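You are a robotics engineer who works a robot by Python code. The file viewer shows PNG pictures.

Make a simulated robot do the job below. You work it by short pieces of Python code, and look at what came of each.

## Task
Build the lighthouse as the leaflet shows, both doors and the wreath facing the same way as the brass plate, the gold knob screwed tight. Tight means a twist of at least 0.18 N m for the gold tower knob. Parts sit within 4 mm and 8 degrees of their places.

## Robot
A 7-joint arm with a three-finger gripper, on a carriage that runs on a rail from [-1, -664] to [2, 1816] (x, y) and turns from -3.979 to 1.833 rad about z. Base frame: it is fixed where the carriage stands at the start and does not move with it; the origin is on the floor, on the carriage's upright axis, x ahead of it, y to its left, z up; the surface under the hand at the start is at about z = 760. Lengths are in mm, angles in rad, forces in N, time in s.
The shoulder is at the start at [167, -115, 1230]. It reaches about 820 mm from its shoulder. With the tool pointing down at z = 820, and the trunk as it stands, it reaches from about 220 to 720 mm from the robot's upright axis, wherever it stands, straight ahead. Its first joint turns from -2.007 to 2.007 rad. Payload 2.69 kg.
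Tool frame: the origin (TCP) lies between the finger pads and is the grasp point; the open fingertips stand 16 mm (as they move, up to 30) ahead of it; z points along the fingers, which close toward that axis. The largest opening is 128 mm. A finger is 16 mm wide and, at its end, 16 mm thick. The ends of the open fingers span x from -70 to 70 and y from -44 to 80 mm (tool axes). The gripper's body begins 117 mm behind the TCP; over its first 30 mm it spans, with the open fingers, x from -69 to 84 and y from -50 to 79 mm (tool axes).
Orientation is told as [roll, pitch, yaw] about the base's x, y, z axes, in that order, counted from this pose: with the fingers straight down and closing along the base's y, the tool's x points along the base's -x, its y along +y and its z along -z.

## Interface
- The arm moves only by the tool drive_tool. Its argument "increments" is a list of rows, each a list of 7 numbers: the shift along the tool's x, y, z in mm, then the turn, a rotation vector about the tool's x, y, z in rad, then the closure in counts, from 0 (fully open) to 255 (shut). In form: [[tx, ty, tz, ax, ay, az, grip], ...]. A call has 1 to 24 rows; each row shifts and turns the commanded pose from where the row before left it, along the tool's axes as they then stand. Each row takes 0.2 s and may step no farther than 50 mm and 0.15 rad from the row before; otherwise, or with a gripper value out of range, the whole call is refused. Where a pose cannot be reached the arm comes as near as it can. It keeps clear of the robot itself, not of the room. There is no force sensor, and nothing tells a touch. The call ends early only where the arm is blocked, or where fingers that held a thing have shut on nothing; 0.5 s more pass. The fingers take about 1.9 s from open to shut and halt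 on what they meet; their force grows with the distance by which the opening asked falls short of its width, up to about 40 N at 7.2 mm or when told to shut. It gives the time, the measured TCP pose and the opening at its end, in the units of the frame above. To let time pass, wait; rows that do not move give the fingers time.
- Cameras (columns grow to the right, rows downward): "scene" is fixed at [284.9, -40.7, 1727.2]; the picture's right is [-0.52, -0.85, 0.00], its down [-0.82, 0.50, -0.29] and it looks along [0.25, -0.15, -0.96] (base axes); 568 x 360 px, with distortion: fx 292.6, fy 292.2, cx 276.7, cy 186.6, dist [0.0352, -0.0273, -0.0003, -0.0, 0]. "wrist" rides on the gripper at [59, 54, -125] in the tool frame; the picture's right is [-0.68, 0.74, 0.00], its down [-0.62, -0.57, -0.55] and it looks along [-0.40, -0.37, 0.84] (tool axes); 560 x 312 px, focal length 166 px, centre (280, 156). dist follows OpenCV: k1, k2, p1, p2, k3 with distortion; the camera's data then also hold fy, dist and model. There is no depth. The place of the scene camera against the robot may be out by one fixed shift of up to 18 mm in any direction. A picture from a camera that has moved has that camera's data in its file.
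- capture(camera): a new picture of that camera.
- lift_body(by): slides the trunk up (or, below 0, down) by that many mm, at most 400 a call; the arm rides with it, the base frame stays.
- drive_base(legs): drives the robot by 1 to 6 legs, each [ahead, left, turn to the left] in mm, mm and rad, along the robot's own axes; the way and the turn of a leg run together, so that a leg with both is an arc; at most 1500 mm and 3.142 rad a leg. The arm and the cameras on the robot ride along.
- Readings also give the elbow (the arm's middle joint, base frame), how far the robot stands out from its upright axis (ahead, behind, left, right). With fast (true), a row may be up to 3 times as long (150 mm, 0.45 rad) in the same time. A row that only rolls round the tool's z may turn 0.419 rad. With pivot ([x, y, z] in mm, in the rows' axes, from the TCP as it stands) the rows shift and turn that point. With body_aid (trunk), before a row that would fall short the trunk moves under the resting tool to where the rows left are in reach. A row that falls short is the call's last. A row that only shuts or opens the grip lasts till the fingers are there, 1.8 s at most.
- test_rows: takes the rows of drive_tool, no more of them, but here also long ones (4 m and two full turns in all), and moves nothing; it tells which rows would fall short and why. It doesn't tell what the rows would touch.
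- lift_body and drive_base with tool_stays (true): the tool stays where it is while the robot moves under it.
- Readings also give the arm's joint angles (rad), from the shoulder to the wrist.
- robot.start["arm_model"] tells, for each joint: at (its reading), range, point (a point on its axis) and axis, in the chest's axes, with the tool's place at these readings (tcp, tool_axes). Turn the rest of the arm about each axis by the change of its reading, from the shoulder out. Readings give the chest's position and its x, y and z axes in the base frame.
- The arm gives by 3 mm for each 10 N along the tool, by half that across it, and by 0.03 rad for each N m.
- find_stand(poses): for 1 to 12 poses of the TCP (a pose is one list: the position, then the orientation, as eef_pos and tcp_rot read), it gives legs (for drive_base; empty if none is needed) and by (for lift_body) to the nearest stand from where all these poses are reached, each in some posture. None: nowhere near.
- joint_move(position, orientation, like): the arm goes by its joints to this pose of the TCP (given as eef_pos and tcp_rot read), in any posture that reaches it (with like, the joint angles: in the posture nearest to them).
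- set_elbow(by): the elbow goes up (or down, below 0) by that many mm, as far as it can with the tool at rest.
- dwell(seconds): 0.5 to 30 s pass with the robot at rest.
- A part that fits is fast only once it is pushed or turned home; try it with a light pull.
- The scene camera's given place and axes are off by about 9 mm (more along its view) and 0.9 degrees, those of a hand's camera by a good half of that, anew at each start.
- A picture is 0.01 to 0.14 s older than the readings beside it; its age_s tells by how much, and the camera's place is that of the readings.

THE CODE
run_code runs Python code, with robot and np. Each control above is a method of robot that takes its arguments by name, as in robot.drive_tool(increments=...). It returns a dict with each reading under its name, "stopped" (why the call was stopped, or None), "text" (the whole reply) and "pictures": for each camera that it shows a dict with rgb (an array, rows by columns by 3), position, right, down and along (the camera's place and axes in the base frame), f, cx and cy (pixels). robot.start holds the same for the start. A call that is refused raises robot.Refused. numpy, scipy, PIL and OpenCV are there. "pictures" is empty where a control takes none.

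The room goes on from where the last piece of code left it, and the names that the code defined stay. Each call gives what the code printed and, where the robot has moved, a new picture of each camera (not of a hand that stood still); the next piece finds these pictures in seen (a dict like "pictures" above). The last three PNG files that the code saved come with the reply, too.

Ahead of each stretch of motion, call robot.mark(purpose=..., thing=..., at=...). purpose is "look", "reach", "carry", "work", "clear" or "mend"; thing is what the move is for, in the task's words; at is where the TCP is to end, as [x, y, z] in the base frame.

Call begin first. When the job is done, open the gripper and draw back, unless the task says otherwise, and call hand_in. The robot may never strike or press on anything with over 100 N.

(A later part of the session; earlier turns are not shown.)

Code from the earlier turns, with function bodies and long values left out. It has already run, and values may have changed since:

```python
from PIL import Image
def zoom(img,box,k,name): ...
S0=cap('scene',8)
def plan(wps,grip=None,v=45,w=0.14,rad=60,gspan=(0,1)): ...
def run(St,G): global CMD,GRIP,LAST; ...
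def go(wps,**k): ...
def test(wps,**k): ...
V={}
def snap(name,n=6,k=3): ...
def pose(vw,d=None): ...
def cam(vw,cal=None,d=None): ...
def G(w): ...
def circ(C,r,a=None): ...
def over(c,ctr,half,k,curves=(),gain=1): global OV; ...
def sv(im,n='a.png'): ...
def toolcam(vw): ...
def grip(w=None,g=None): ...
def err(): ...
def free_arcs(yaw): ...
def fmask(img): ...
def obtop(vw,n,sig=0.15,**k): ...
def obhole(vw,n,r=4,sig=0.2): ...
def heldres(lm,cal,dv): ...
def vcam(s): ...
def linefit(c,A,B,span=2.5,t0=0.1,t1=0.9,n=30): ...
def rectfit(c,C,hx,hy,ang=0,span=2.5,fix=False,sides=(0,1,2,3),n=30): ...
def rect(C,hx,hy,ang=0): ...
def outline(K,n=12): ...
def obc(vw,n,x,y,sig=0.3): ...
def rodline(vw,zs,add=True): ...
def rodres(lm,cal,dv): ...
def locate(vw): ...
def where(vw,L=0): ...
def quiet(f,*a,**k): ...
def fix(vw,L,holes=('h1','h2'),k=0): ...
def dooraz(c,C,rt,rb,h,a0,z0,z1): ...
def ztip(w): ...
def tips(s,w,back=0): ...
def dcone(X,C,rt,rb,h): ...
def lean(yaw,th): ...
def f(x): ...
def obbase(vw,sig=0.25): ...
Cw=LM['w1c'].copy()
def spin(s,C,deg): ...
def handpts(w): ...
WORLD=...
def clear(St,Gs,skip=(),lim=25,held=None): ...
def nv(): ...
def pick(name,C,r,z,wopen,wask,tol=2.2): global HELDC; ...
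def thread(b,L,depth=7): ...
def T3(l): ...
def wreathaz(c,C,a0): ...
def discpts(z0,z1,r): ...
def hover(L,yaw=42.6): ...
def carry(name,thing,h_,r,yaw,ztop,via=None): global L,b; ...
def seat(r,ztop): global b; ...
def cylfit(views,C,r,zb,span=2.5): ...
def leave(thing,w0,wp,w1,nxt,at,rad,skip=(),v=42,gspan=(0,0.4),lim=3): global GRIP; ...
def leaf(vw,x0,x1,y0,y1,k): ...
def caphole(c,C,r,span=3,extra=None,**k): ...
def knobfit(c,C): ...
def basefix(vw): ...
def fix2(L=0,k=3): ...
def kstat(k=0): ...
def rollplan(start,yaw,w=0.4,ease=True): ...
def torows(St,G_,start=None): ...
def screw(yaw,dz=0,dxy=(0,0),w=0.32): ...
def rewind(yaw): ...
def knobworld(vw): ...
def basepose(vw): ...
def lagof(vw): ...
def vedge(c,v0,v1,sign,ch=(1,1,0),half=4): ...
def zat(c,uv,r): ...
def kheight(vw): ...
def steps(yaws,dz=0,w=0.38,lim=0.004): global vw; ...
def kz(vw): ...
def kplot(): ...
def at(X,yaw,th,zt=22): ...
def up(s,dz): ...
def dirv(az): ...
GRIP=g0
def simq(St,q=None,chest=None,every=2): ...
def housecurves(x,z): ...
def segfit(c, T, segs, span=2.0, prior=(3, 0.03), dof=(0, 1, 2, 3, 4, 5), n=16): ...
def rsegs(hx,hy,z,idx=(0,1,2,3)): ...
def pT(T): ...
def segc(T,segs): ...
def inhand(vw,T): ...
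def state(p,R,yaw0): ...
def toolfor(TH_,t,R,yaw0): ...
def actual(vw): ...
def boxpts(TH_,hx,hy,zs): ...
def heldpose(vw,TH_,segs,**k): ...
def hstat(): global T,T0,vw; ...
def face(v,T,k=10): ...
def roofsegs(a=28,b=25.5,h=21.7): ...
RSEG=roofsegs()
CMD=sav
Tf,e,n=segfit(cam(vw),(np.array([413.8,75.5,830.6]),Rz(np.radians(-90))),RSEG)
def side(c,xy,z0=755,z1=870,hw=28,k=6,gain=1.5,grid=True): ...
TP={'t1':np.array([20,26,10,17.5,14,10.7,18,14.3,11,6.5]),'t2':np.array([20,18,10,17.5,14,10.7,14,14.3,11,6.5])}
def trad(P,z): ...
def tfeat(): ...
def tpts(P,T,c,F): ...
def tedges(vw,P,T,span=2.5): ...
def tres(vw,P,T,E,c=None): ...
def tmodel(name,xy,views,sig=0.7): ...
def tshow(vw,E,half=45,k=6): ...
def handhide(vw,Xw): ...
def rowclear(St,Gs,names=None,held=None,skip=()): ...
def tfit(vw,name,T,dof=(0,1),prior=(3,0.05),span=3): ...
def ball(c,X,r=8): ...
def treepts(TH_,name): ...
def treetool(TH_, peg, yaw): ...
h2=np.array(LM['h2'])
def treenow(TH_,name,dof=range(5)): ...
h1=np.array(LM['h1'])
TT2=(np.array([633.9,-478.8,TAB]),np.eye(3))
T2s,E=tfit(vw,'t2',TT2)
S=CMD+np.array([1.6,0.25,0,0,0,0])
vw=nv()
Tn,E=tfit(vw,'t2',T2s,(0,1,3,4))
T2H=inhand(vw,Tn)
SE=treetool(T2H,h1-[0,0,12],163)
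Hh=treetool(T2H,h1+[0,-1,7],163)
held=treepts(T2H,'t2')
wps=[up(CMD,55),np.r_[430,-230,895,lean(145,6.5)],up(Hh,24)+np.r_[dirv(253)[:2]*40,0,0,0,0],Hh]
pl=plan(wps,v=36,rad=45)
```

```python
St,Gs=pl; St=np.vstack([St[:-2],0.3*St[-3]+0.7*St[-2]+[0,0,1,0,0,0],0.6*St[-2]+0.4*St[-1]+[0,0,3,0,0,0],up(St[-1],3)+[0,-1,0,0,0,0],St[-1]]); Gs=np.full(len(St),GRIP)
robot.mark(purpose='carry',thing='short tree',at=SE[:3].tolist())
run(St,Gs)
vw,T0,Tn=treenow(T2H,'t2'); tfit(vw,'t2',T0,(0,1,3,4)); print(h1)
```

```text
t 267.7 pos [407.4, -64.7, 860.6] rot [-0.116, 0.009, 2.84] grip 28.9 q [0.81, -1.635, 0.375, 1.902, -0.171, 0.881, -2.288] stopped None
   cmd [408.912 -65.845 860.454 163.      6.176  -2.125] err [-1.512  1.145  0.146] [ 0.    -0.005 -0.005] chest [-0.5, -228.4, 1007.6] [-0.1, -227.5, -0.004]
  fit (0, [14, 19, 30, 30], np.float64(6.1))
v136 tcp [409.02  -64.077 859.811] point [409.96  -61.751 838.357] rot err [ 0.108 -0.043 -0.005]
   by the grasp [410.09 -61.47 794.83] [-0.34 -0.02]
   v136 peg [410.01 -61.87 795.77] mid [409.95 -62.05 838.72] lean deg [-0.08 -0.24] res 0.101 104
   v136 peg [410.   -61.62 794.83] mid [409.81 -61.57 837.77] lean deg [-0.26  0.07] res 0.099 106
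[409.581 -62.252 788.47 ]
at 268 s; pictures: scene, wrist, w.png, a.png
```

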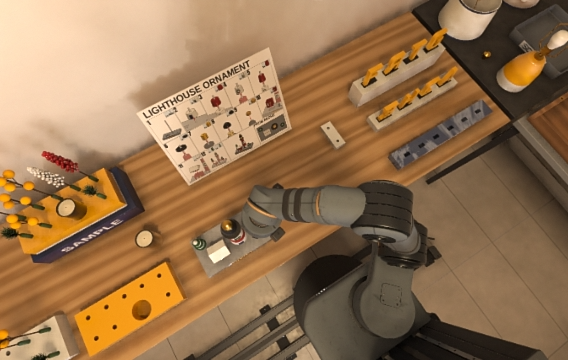

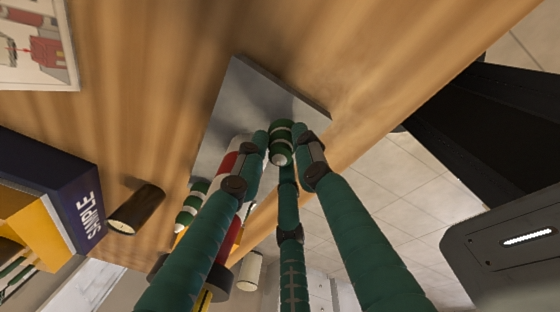

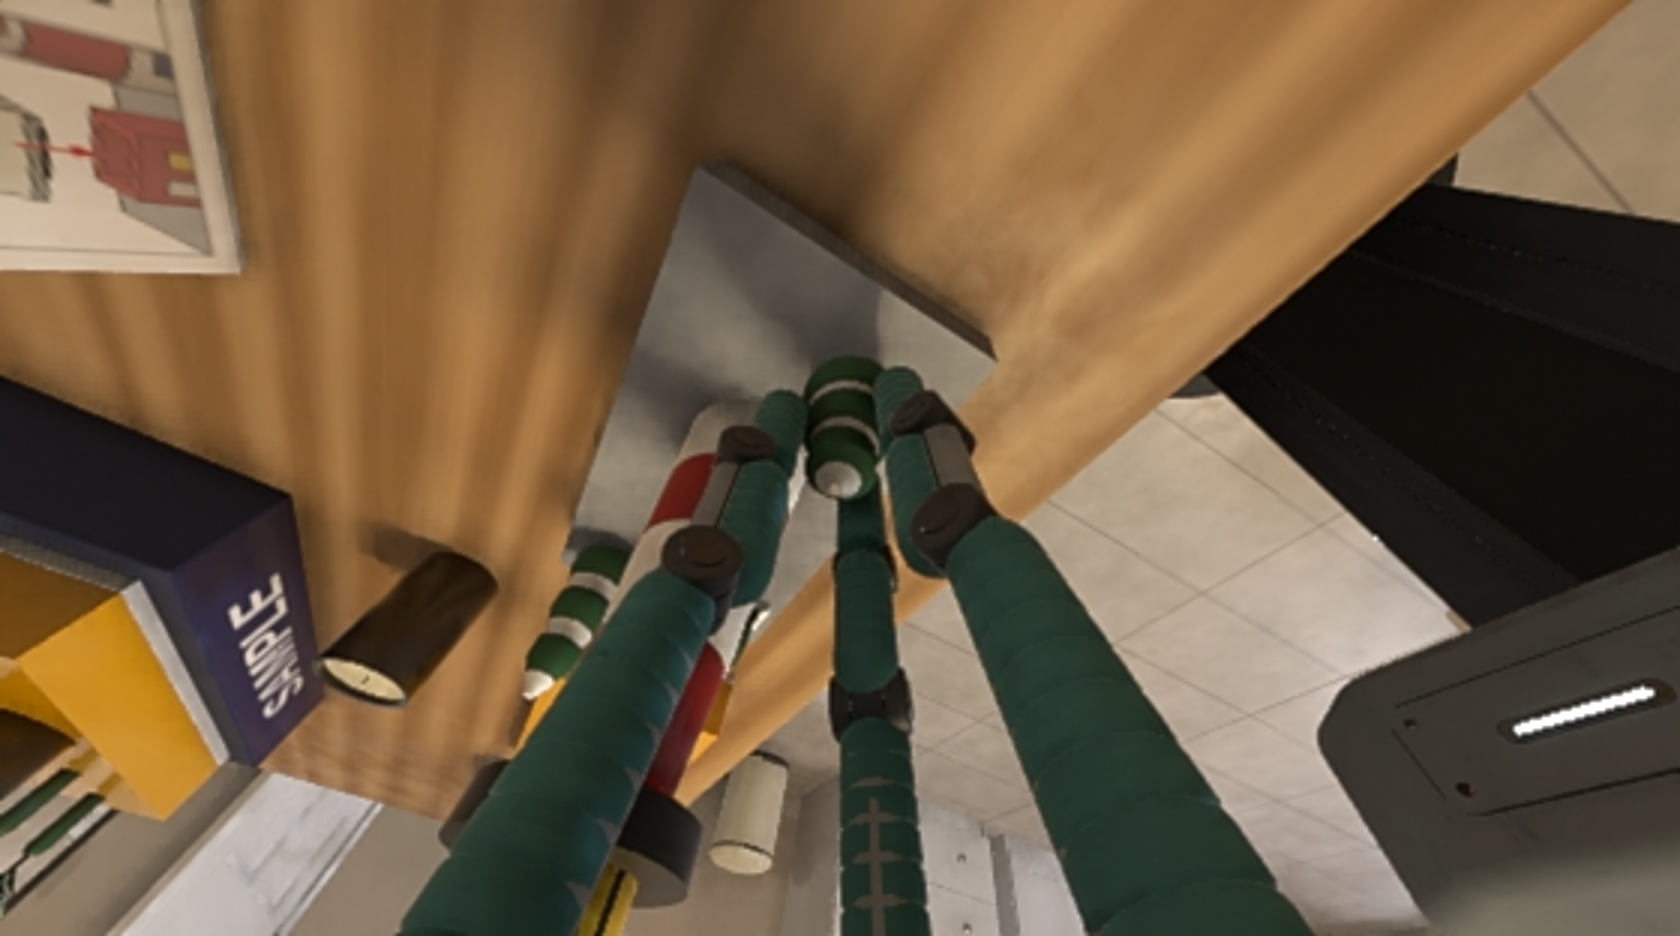

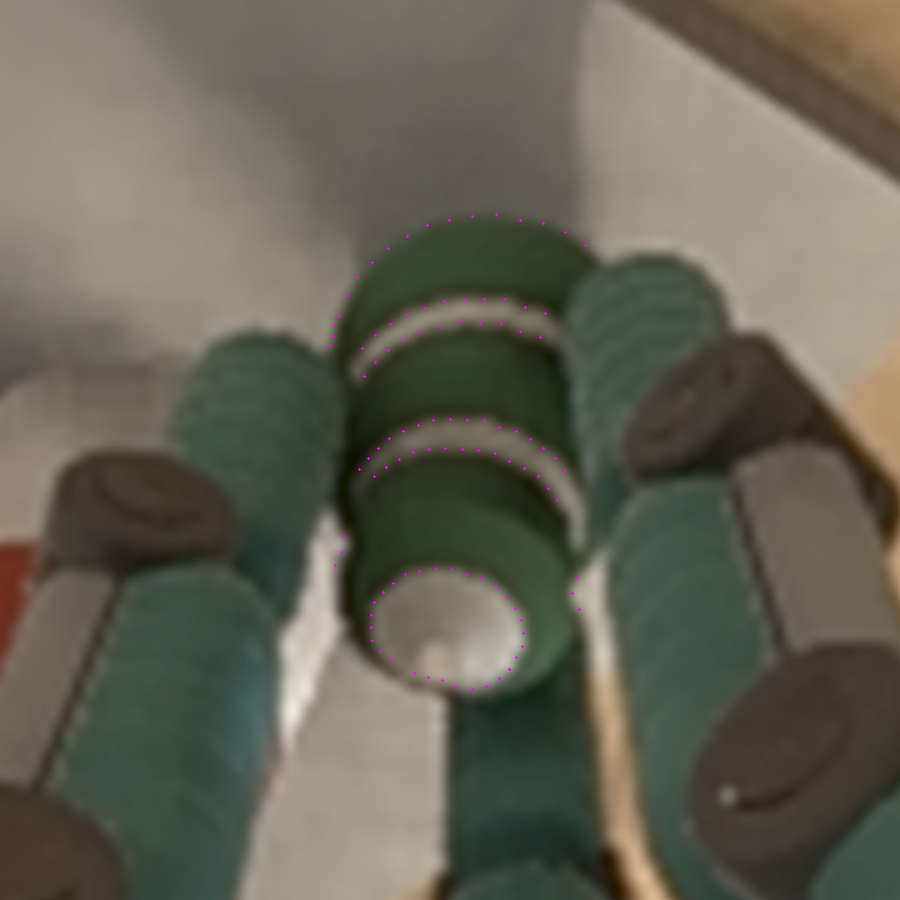

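```python
S=CMD+np.array([-0.4,-0.6,0,0,0,0])
go([up(S,-3),up(S,-9.5)],v=4,rad=2)
vw,T0,Tn=treenow(T2H,'t2')
```

```text
t 268.9 pos [406.9, -65.3, 851.3] rot [-0.115, 0.008, 2.841] grip 28.9 q [0.819, -1.646, 0.391, 1.92, -0.159, 0.843, -2.279] stopped None
   cmd [408.512 -66.445 850.954 163.      6.176  -2.125] err [-1.612  1.145  0.346] [-0.    -0.004 -0.004] chest [-0.5, -228.4, 1007.6] [-0.1, -227.5, -0.004]
  fit (0, [13, 20, 30, 30], np.float64(8.2))
v137 tcp [407.845 -64.65  851.261] point [408.77  -62.332 829.805] rot err [ 0.108 -0.043 -0.004]
   by the grasp [408.88 -62.07 786.28] [-0.31  0.01]
   v137 peg [408.88 -62.68 787.42] mid [408.81 -62.77 830.36] lean deg [-0.09 -0.12] res 0.098 103
at 269 s; pictures: scene, wrist, w.png, a.png
```

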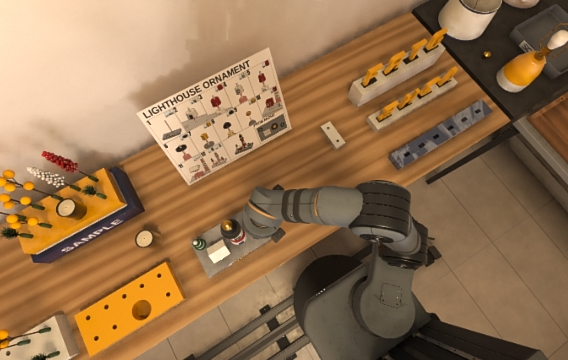

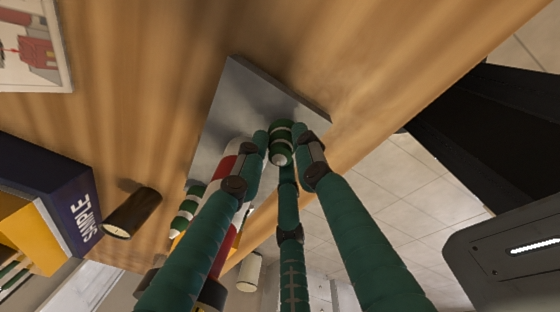

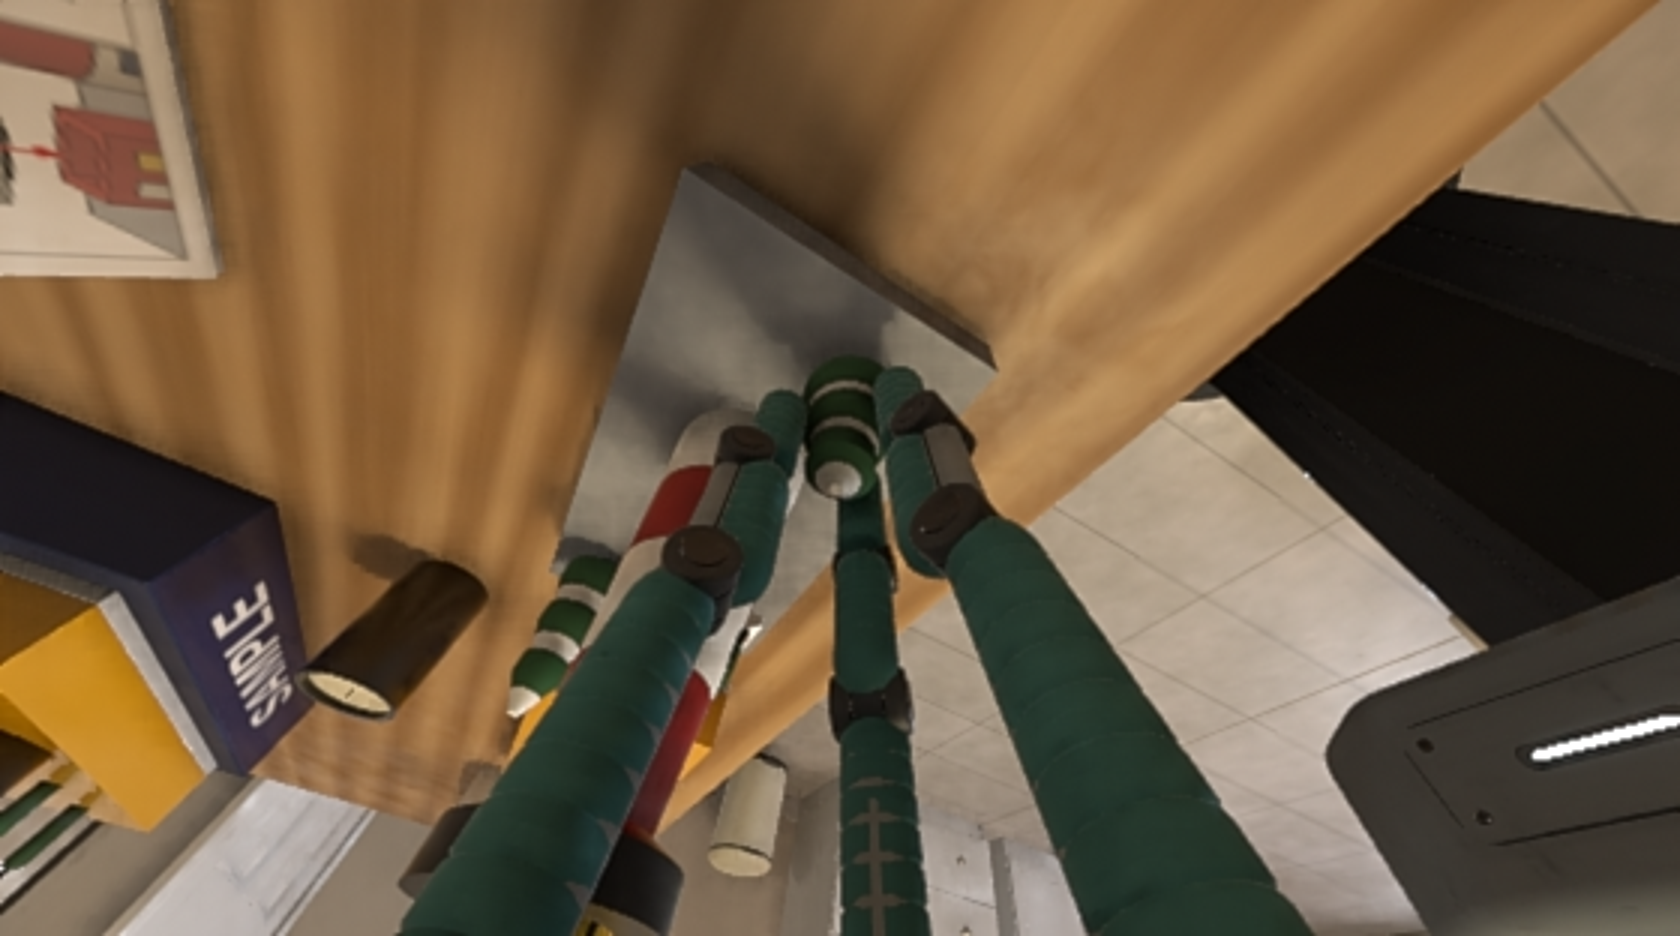

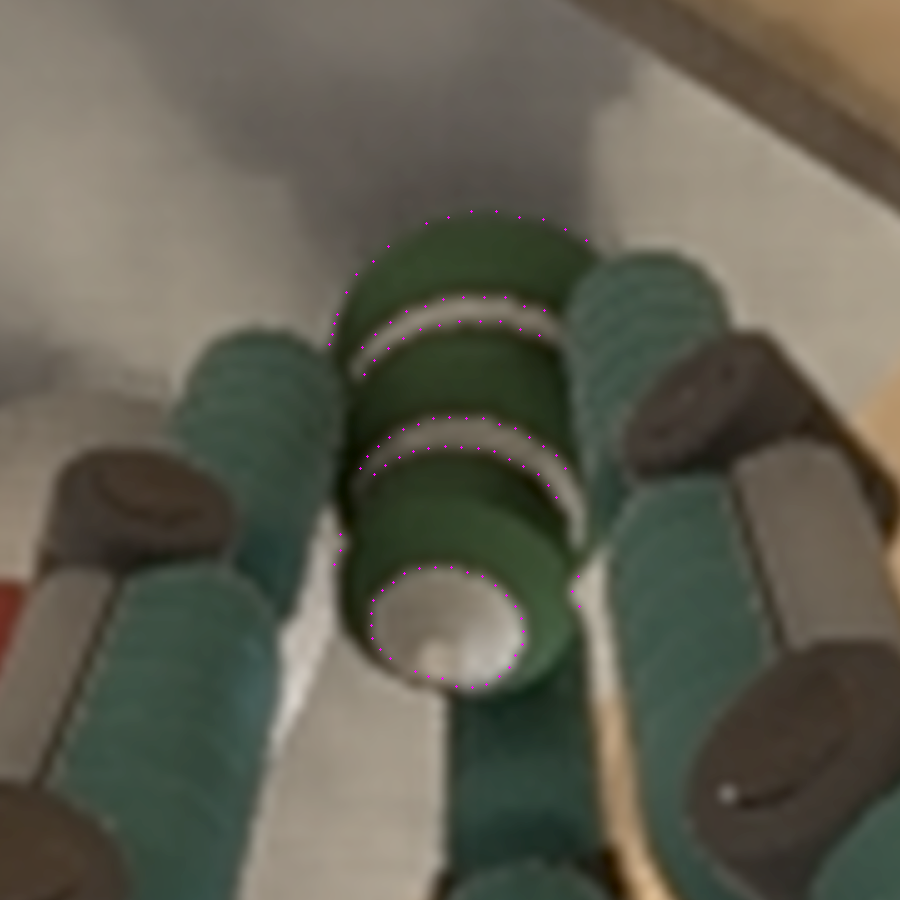

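```python
S=CMD+np.array([0.5,0,0,0,0,0]); S[2]=837.0
robot.mark(purpose='work',thing='short tree',at=S[:3].tolist())
go([up(S,11),S],v=4.5,rad=2)
vw,T0,Tn=treenow(T2H,'t2')
```

```text
t 270.2 pos [410.2, -64.3, 840.8] rot [-0.117, 0.011, 2.842] grip 28.9 q [0.824, -1.649, 0.417, 1.929, -0.143, 0.799, -2.274] stopped None
   cmd [409.012 -66.445 837.    163.      6.176  -2.125] err [1.188 2.145 3.8  ] [ 0.001 -0.008 -0.003] chest [-1.0, -228.8, 1007.7] [-0.1, -227.5, -0.004]
  fit (0, [12, 18, 30, 30], np.float64(5.3))
v138 tcp [409.115 -64.553 840.505] point [410.071 -62.212 819.054] rot err [ 0.109 -0.044 -0.003]
   by the grasp [410.24 -61.9  775.53] [-0.4  -0.06]
   v138 peg [410.24 -62.27 776.3 ] mid [410.07 -62.39 819.24] lean deg [-0.22 -0.15] res 0.1 97
at 270 s; pictures: scene, wrist, w.png, a.png
```

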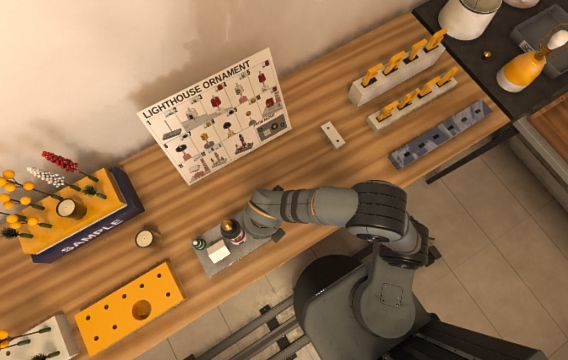

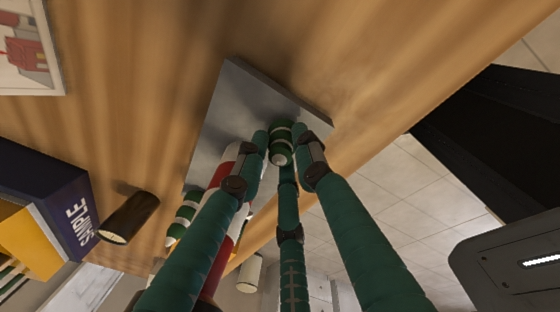

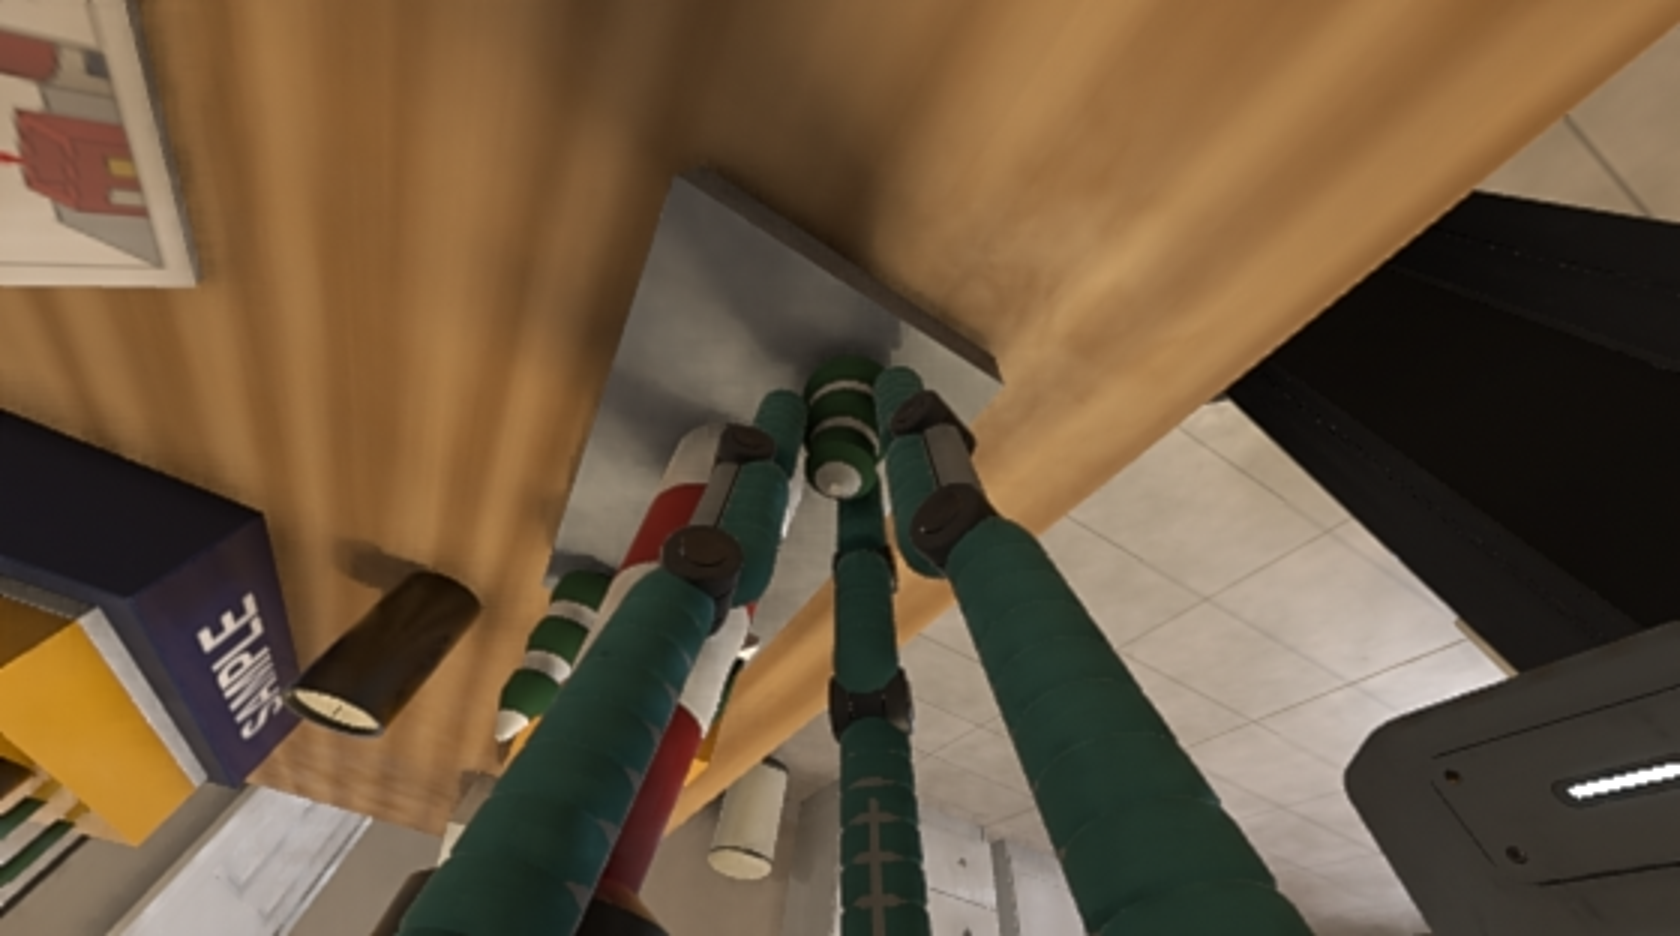

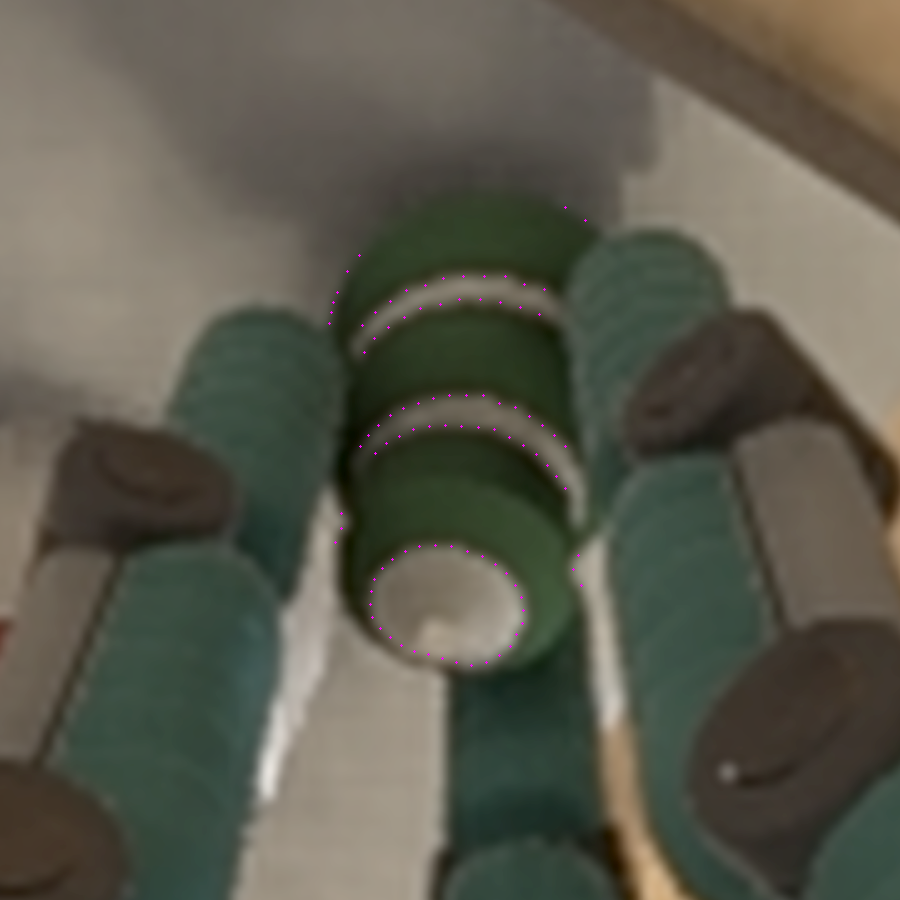

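```python
WORLD['t2']=(409.6,-62.3,18,788,808); WORLD['t2b']=(409.6,-62.3,14.3,808,850)
END=np.r_[355,-200,935,CMD[3:]]
robot.mark(purpose='clear',thing='short tree',at=END[:3].tolist())
S=CMD.copy(); S[2]=840
run(np.array([S,S]),[GRIP,G(45)])
pl=plan([up(S,28)+[0,-1,0,0,0,0],up(S,58)+[-2,-6,0,0,0,0],END],grip=G(80),gspan=(0.5,1),v=25,rad=20); rowclear(*pl)
run(*pl)
vw,X=fix2(21.6)
tfit(vw,'t2',(np.array([409.8,-62.3,776.5]),np.eye(3)),range(5),prior=(1,.1))
print(basepose(vw))
p=robot.capture(camera='scene')['pictures']['scene']; zoom(p['rgb'],(0,0,568,360),3,'s.png'); zoom(S0['rgb'],(0,0,568,360),3,'s0.png')
```

```text
t 271.1 pos [409.2, -64.6, 840.2] rot [-0.117, 0.011, 2.842] grip 44.9 q [0.826, -1.651, 0.417, 1.934, -0.141, 0.794, -2.272] stopped None
   cmd [409.012 -66.445 840.    163.      6.176  -2.125] err [0.188 1.845 0.2  ] [ 0.001 -0.008 -0.003] chest [-0.5, -228.4, 1007.5] [-0.1, -227.5, -0.004]
((409, -67, 850, 163), (7, 't2b'), 'roof', 81)
((409, -68, 869, 163), (6, 't2b'), 'roof', 84)
((407, -73, 892, 163), (17, 't2b'), 'roof', 93)
((399, -92, 904, 163), (29, 't2b'), 'roof', 114)
((390, -114, 910, 163), (42, 't2b'), 'roof', 137)
((381, -135, 916, 163), (60, 't2b'), 'roof', 158)
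((373, -157, 923, 163), (80, 't2b'), 'roof', 179)
((364, -178, 929, 163), (101, 't2b'), 'roof', 201)
((358, -193, 933, 163), (115, 't2b'), 'roof', 215)
((355, -200, 935, 163), (122, 't2b'), 'roof', 222)
t 273.5 pos [354.1, -199.2, 934.9] rot [-0.113, 0.009, 2.843] grip 80.3 q [1.011, -1.602, -0.056, 2.14, -0.229, 1.131, -2.601] stopped None
   cmd [ 355.    -200.     935.     163.       6.176   -2.125] err [-0.9  0.8 -0.1] [-0.002 -0.005 -0.002] chest [-0.6, -228.5, 1007.6] [-0.1, -227.5, -0.004]
  fit (0, [12, 30, 22, 24], np.float64(4.0))
v139 tcp [ 353.43  -199.034  935.139] point [ 354.342 -196.728  913.682] rot err [ 0.107 -0.042 -0.003]
   v139 peg [410.71 -60.07 776.4 ] mid [408.83 -62.45 819.23] lean deg [-2.51 -3.17] res 0.101 12
  base [429.401  24.833  65.    119.8    -0.004] [14, 30, 21, 25] 0.22
[429.401  24.833  65.    119.8    -0.004]
at 274 s; pictures: scene, wrist, w.png, s.png, s0.png
```

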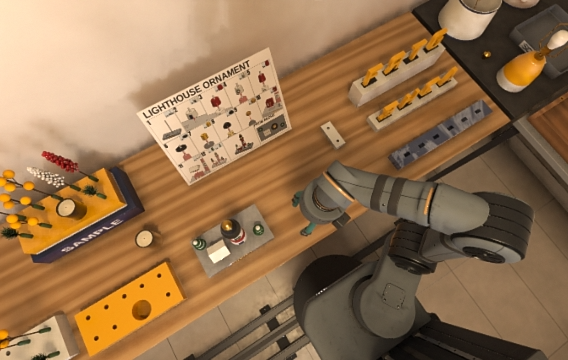

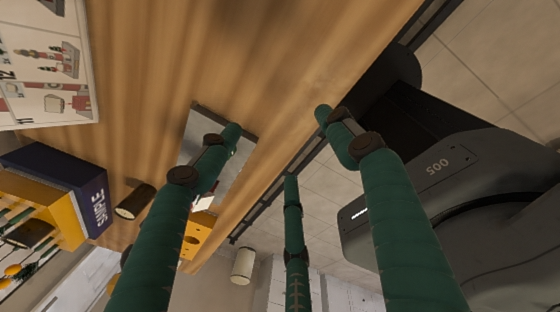

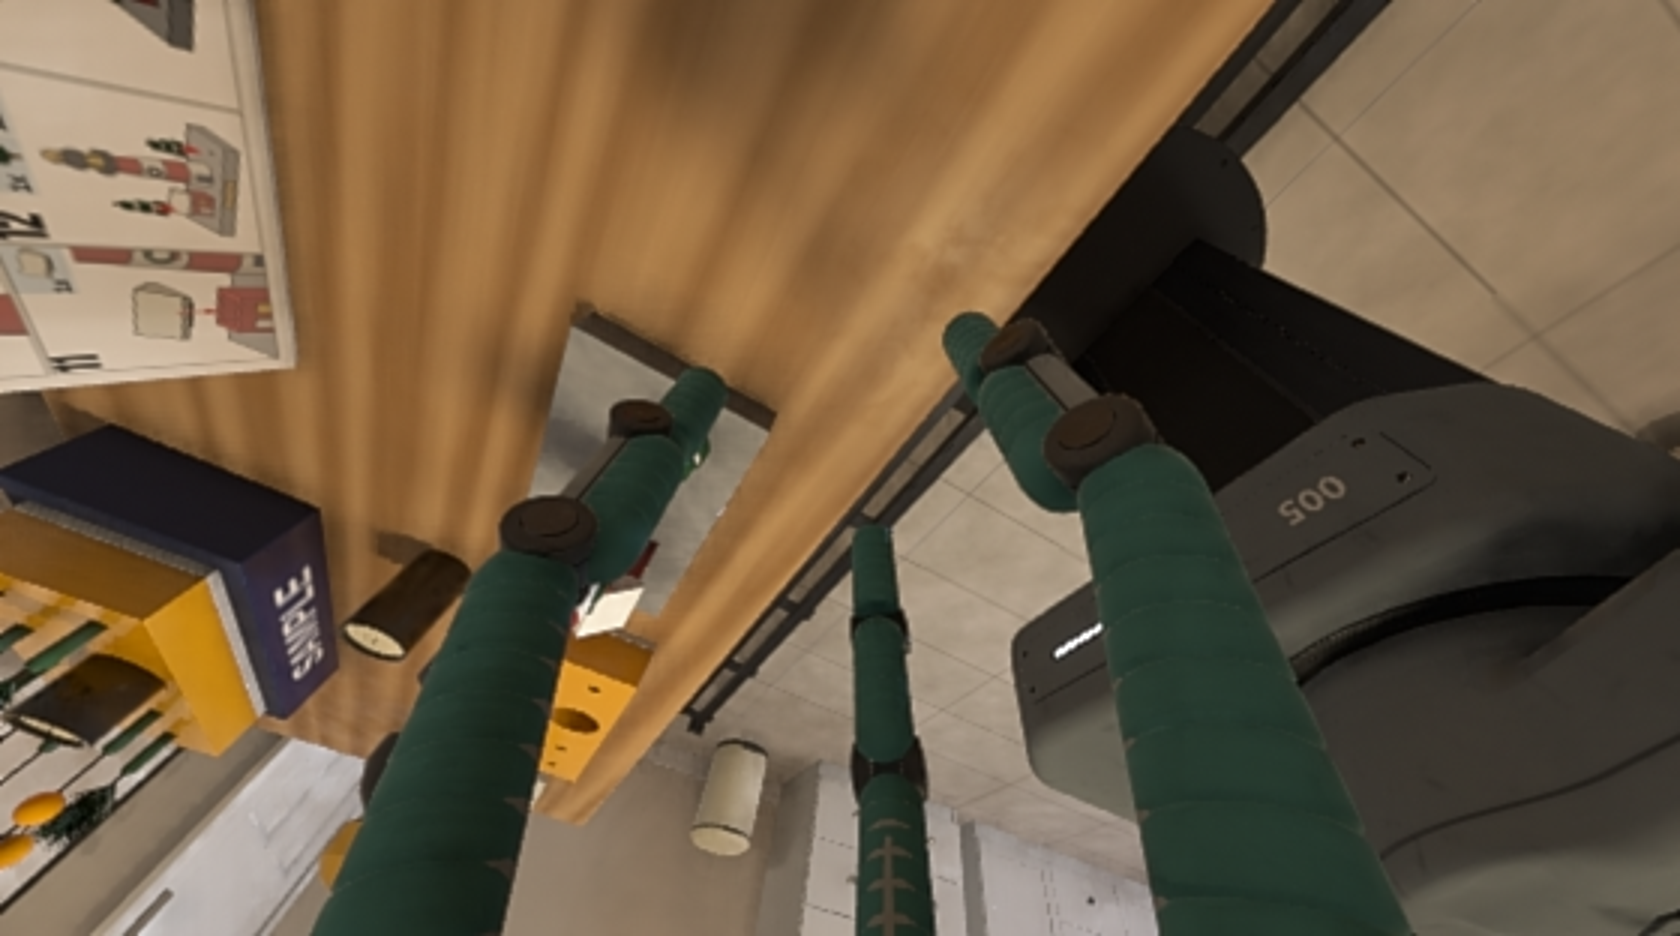

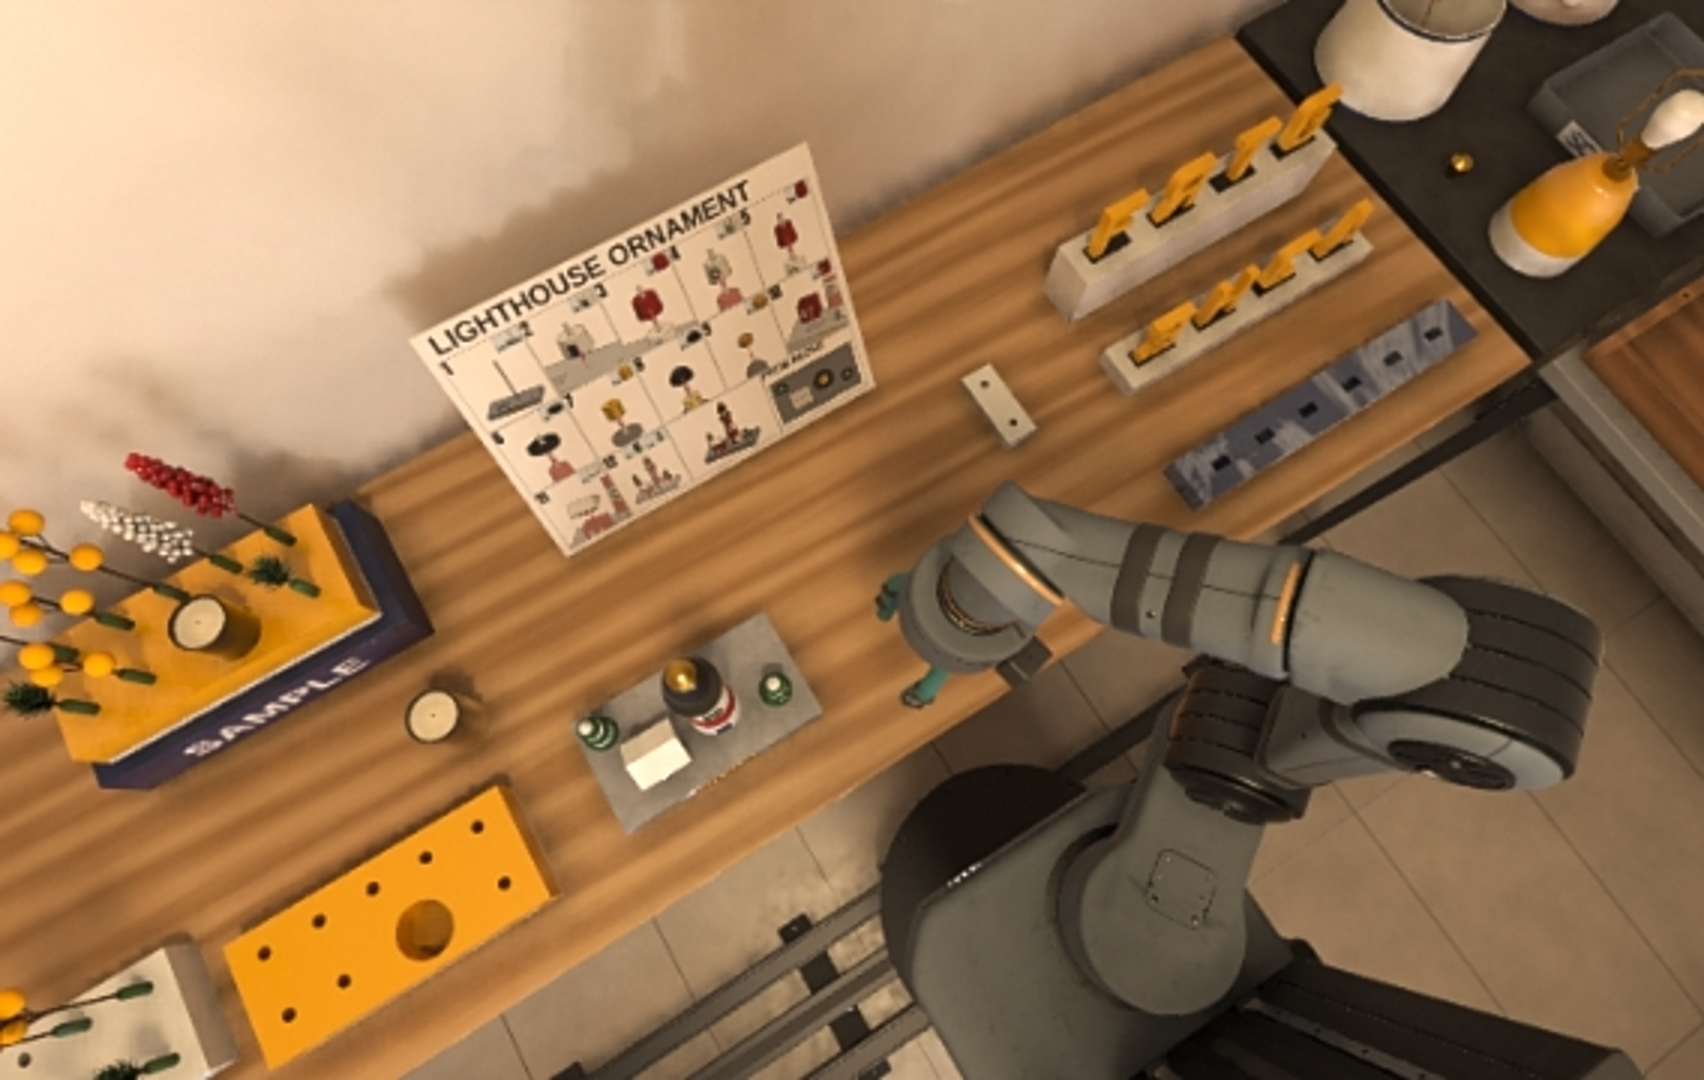

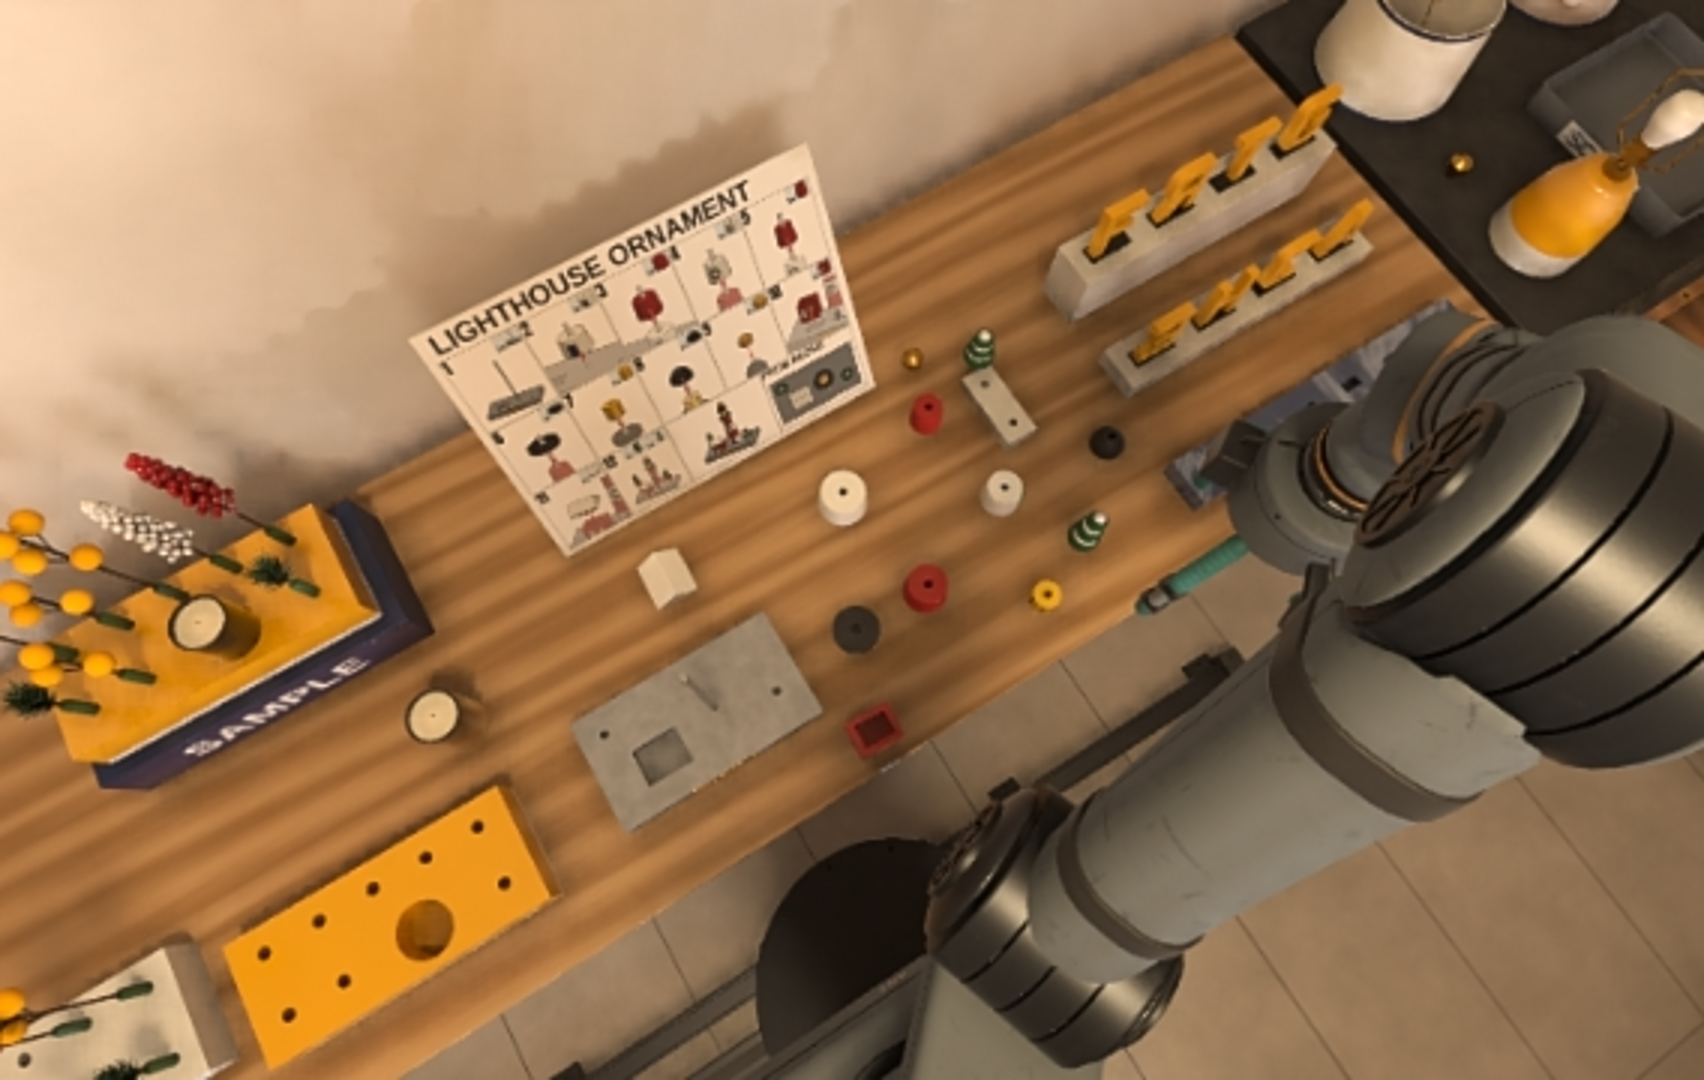

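```python
cs=cam('S'); cs['rgb']=np.mean([robot.capture(camera='scene')['pictures']['scene']['rgb'] for i in range(8)],0).astype(np.uint8)
cur=[]
for nm,h in (('t1',h2),('t2',h1)):
    P=TP[nm]; cur+=[circ(np.r_[h[:2],776.5+P[0]],P[3],np.arange(0,360,15)),circ(np.r_[h[:2],776.5+P[0]+2*P[1]+P[6]],P[9],np.arange(0,360,30))]
sv(over(cs,np.array([430,20,830.]),48,12,cur+list(segc(Tf,RSEG)),1.1),'a.png')
for v_ in('v123','v127','v129','v132'):
    c=cam(v_)
    try: print(v_,'wreath',wreathaz(c,np.array([430.4,3.4,896.6]),180))
    except Exception as e: print(e)
    if v_!='v123':
        try: print(v_,'door',dooraz(c,Cw,25.5,28.8,36,180,14,30))
        except Exception as e: print(e)
print(Cw)
im=np.asarray(V['v116']['rgb'],np.uint8)[80:240,0:200][::-1,::-1]; a=np.array(Image.fromarray(im).resize((1000,800),Image.LANCZOS))
im=np.asarray(V['v117']['rgb'],np.uint8)[55:155,25:165][::-1,::-1]; b=np.array(Image.fromarray(im).resize((1120,800),Image.LANCZOS))
sv((255*(np.hstack([a,b])/255)**.7).astype(np.uint8),'b.png')
```

```text
v123 wreath (np.float64(182.625), np.float64(60.25))
v127 wreath (np.float64(179.625), np.float64(57.75))
v127 door (np.float64(180.375), np.float64(38.75))
v129 wreath (np.float64(176.5), np.float64(51.5))
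v129 door (np.float64(181.5), np.float64(40.5))
v132 wreath (np.float64(178.25), np.float64(53.0))
v132 door (np.float64(178.75), np.float64(35.0))
[430.529   3.853 824.597]
at 274 s; pictures: a.png
```

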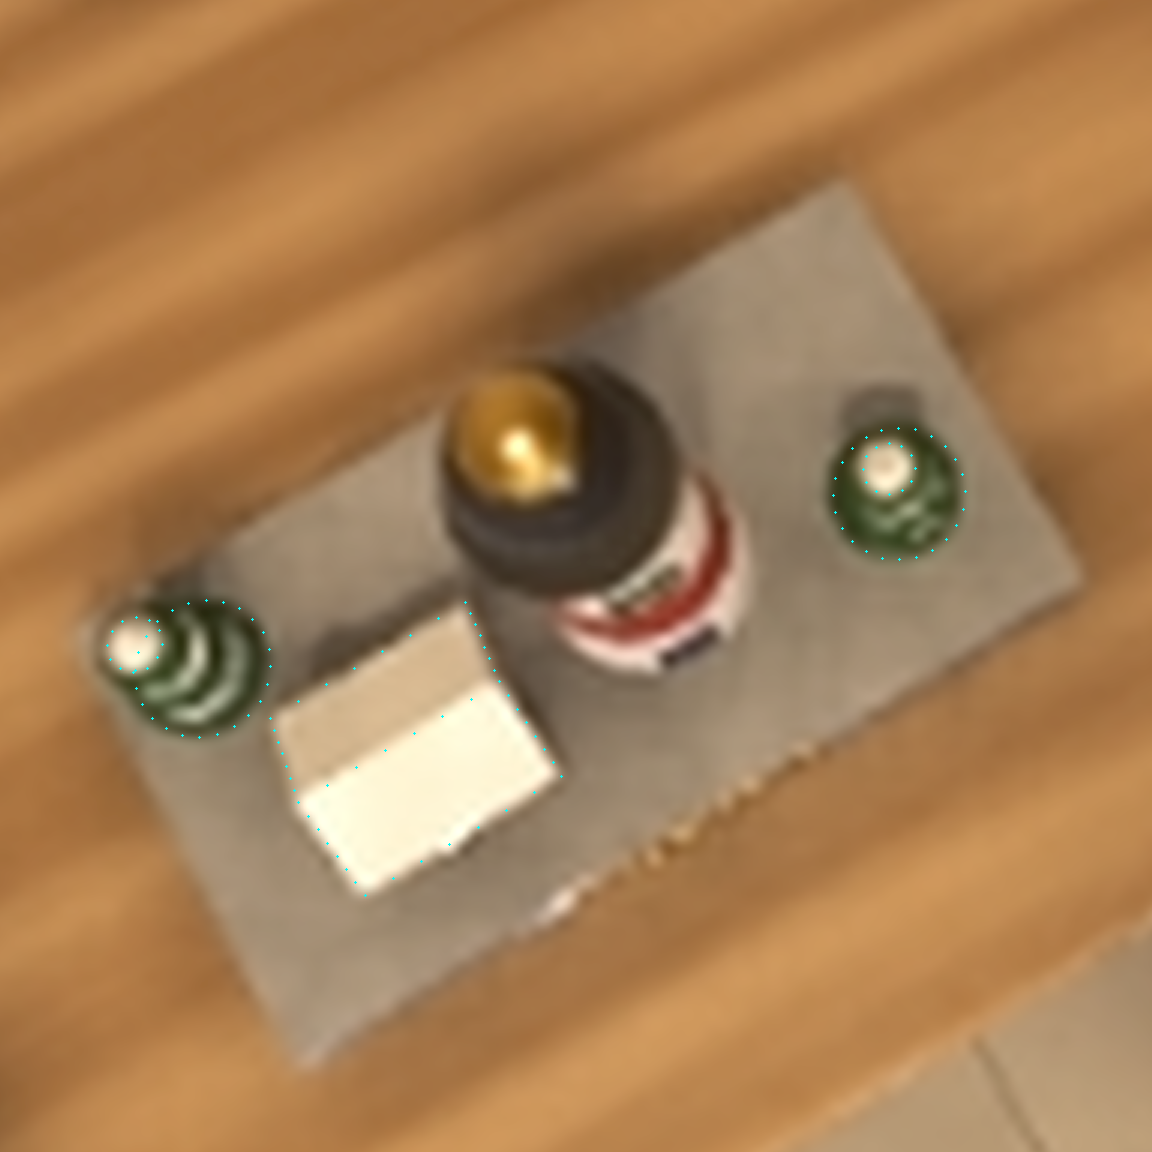

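```python
sv((255*(a/255)**.7).astype(np.uint8),'b.png'); sv((255*(b/255)**.7).astype(np.uint8),'c.png')
```

```text
at 274 s; pictures: b.png, c.png
```

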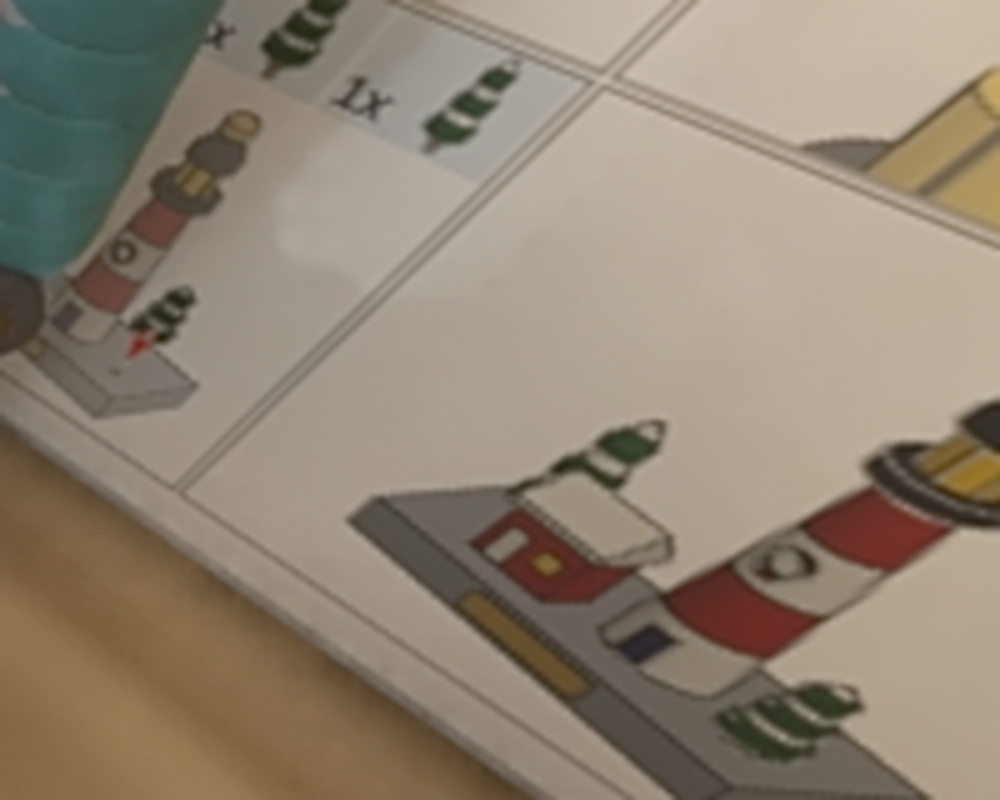

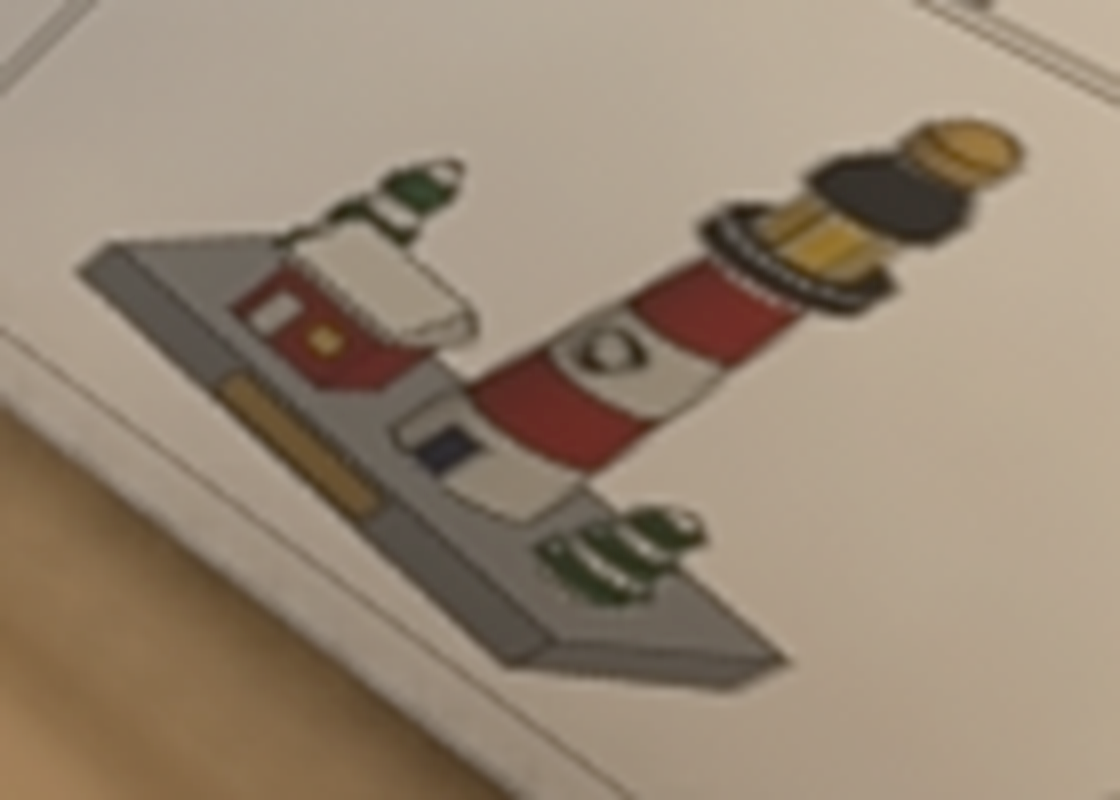

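Request:
hand_in()

```text
Handed in.
```

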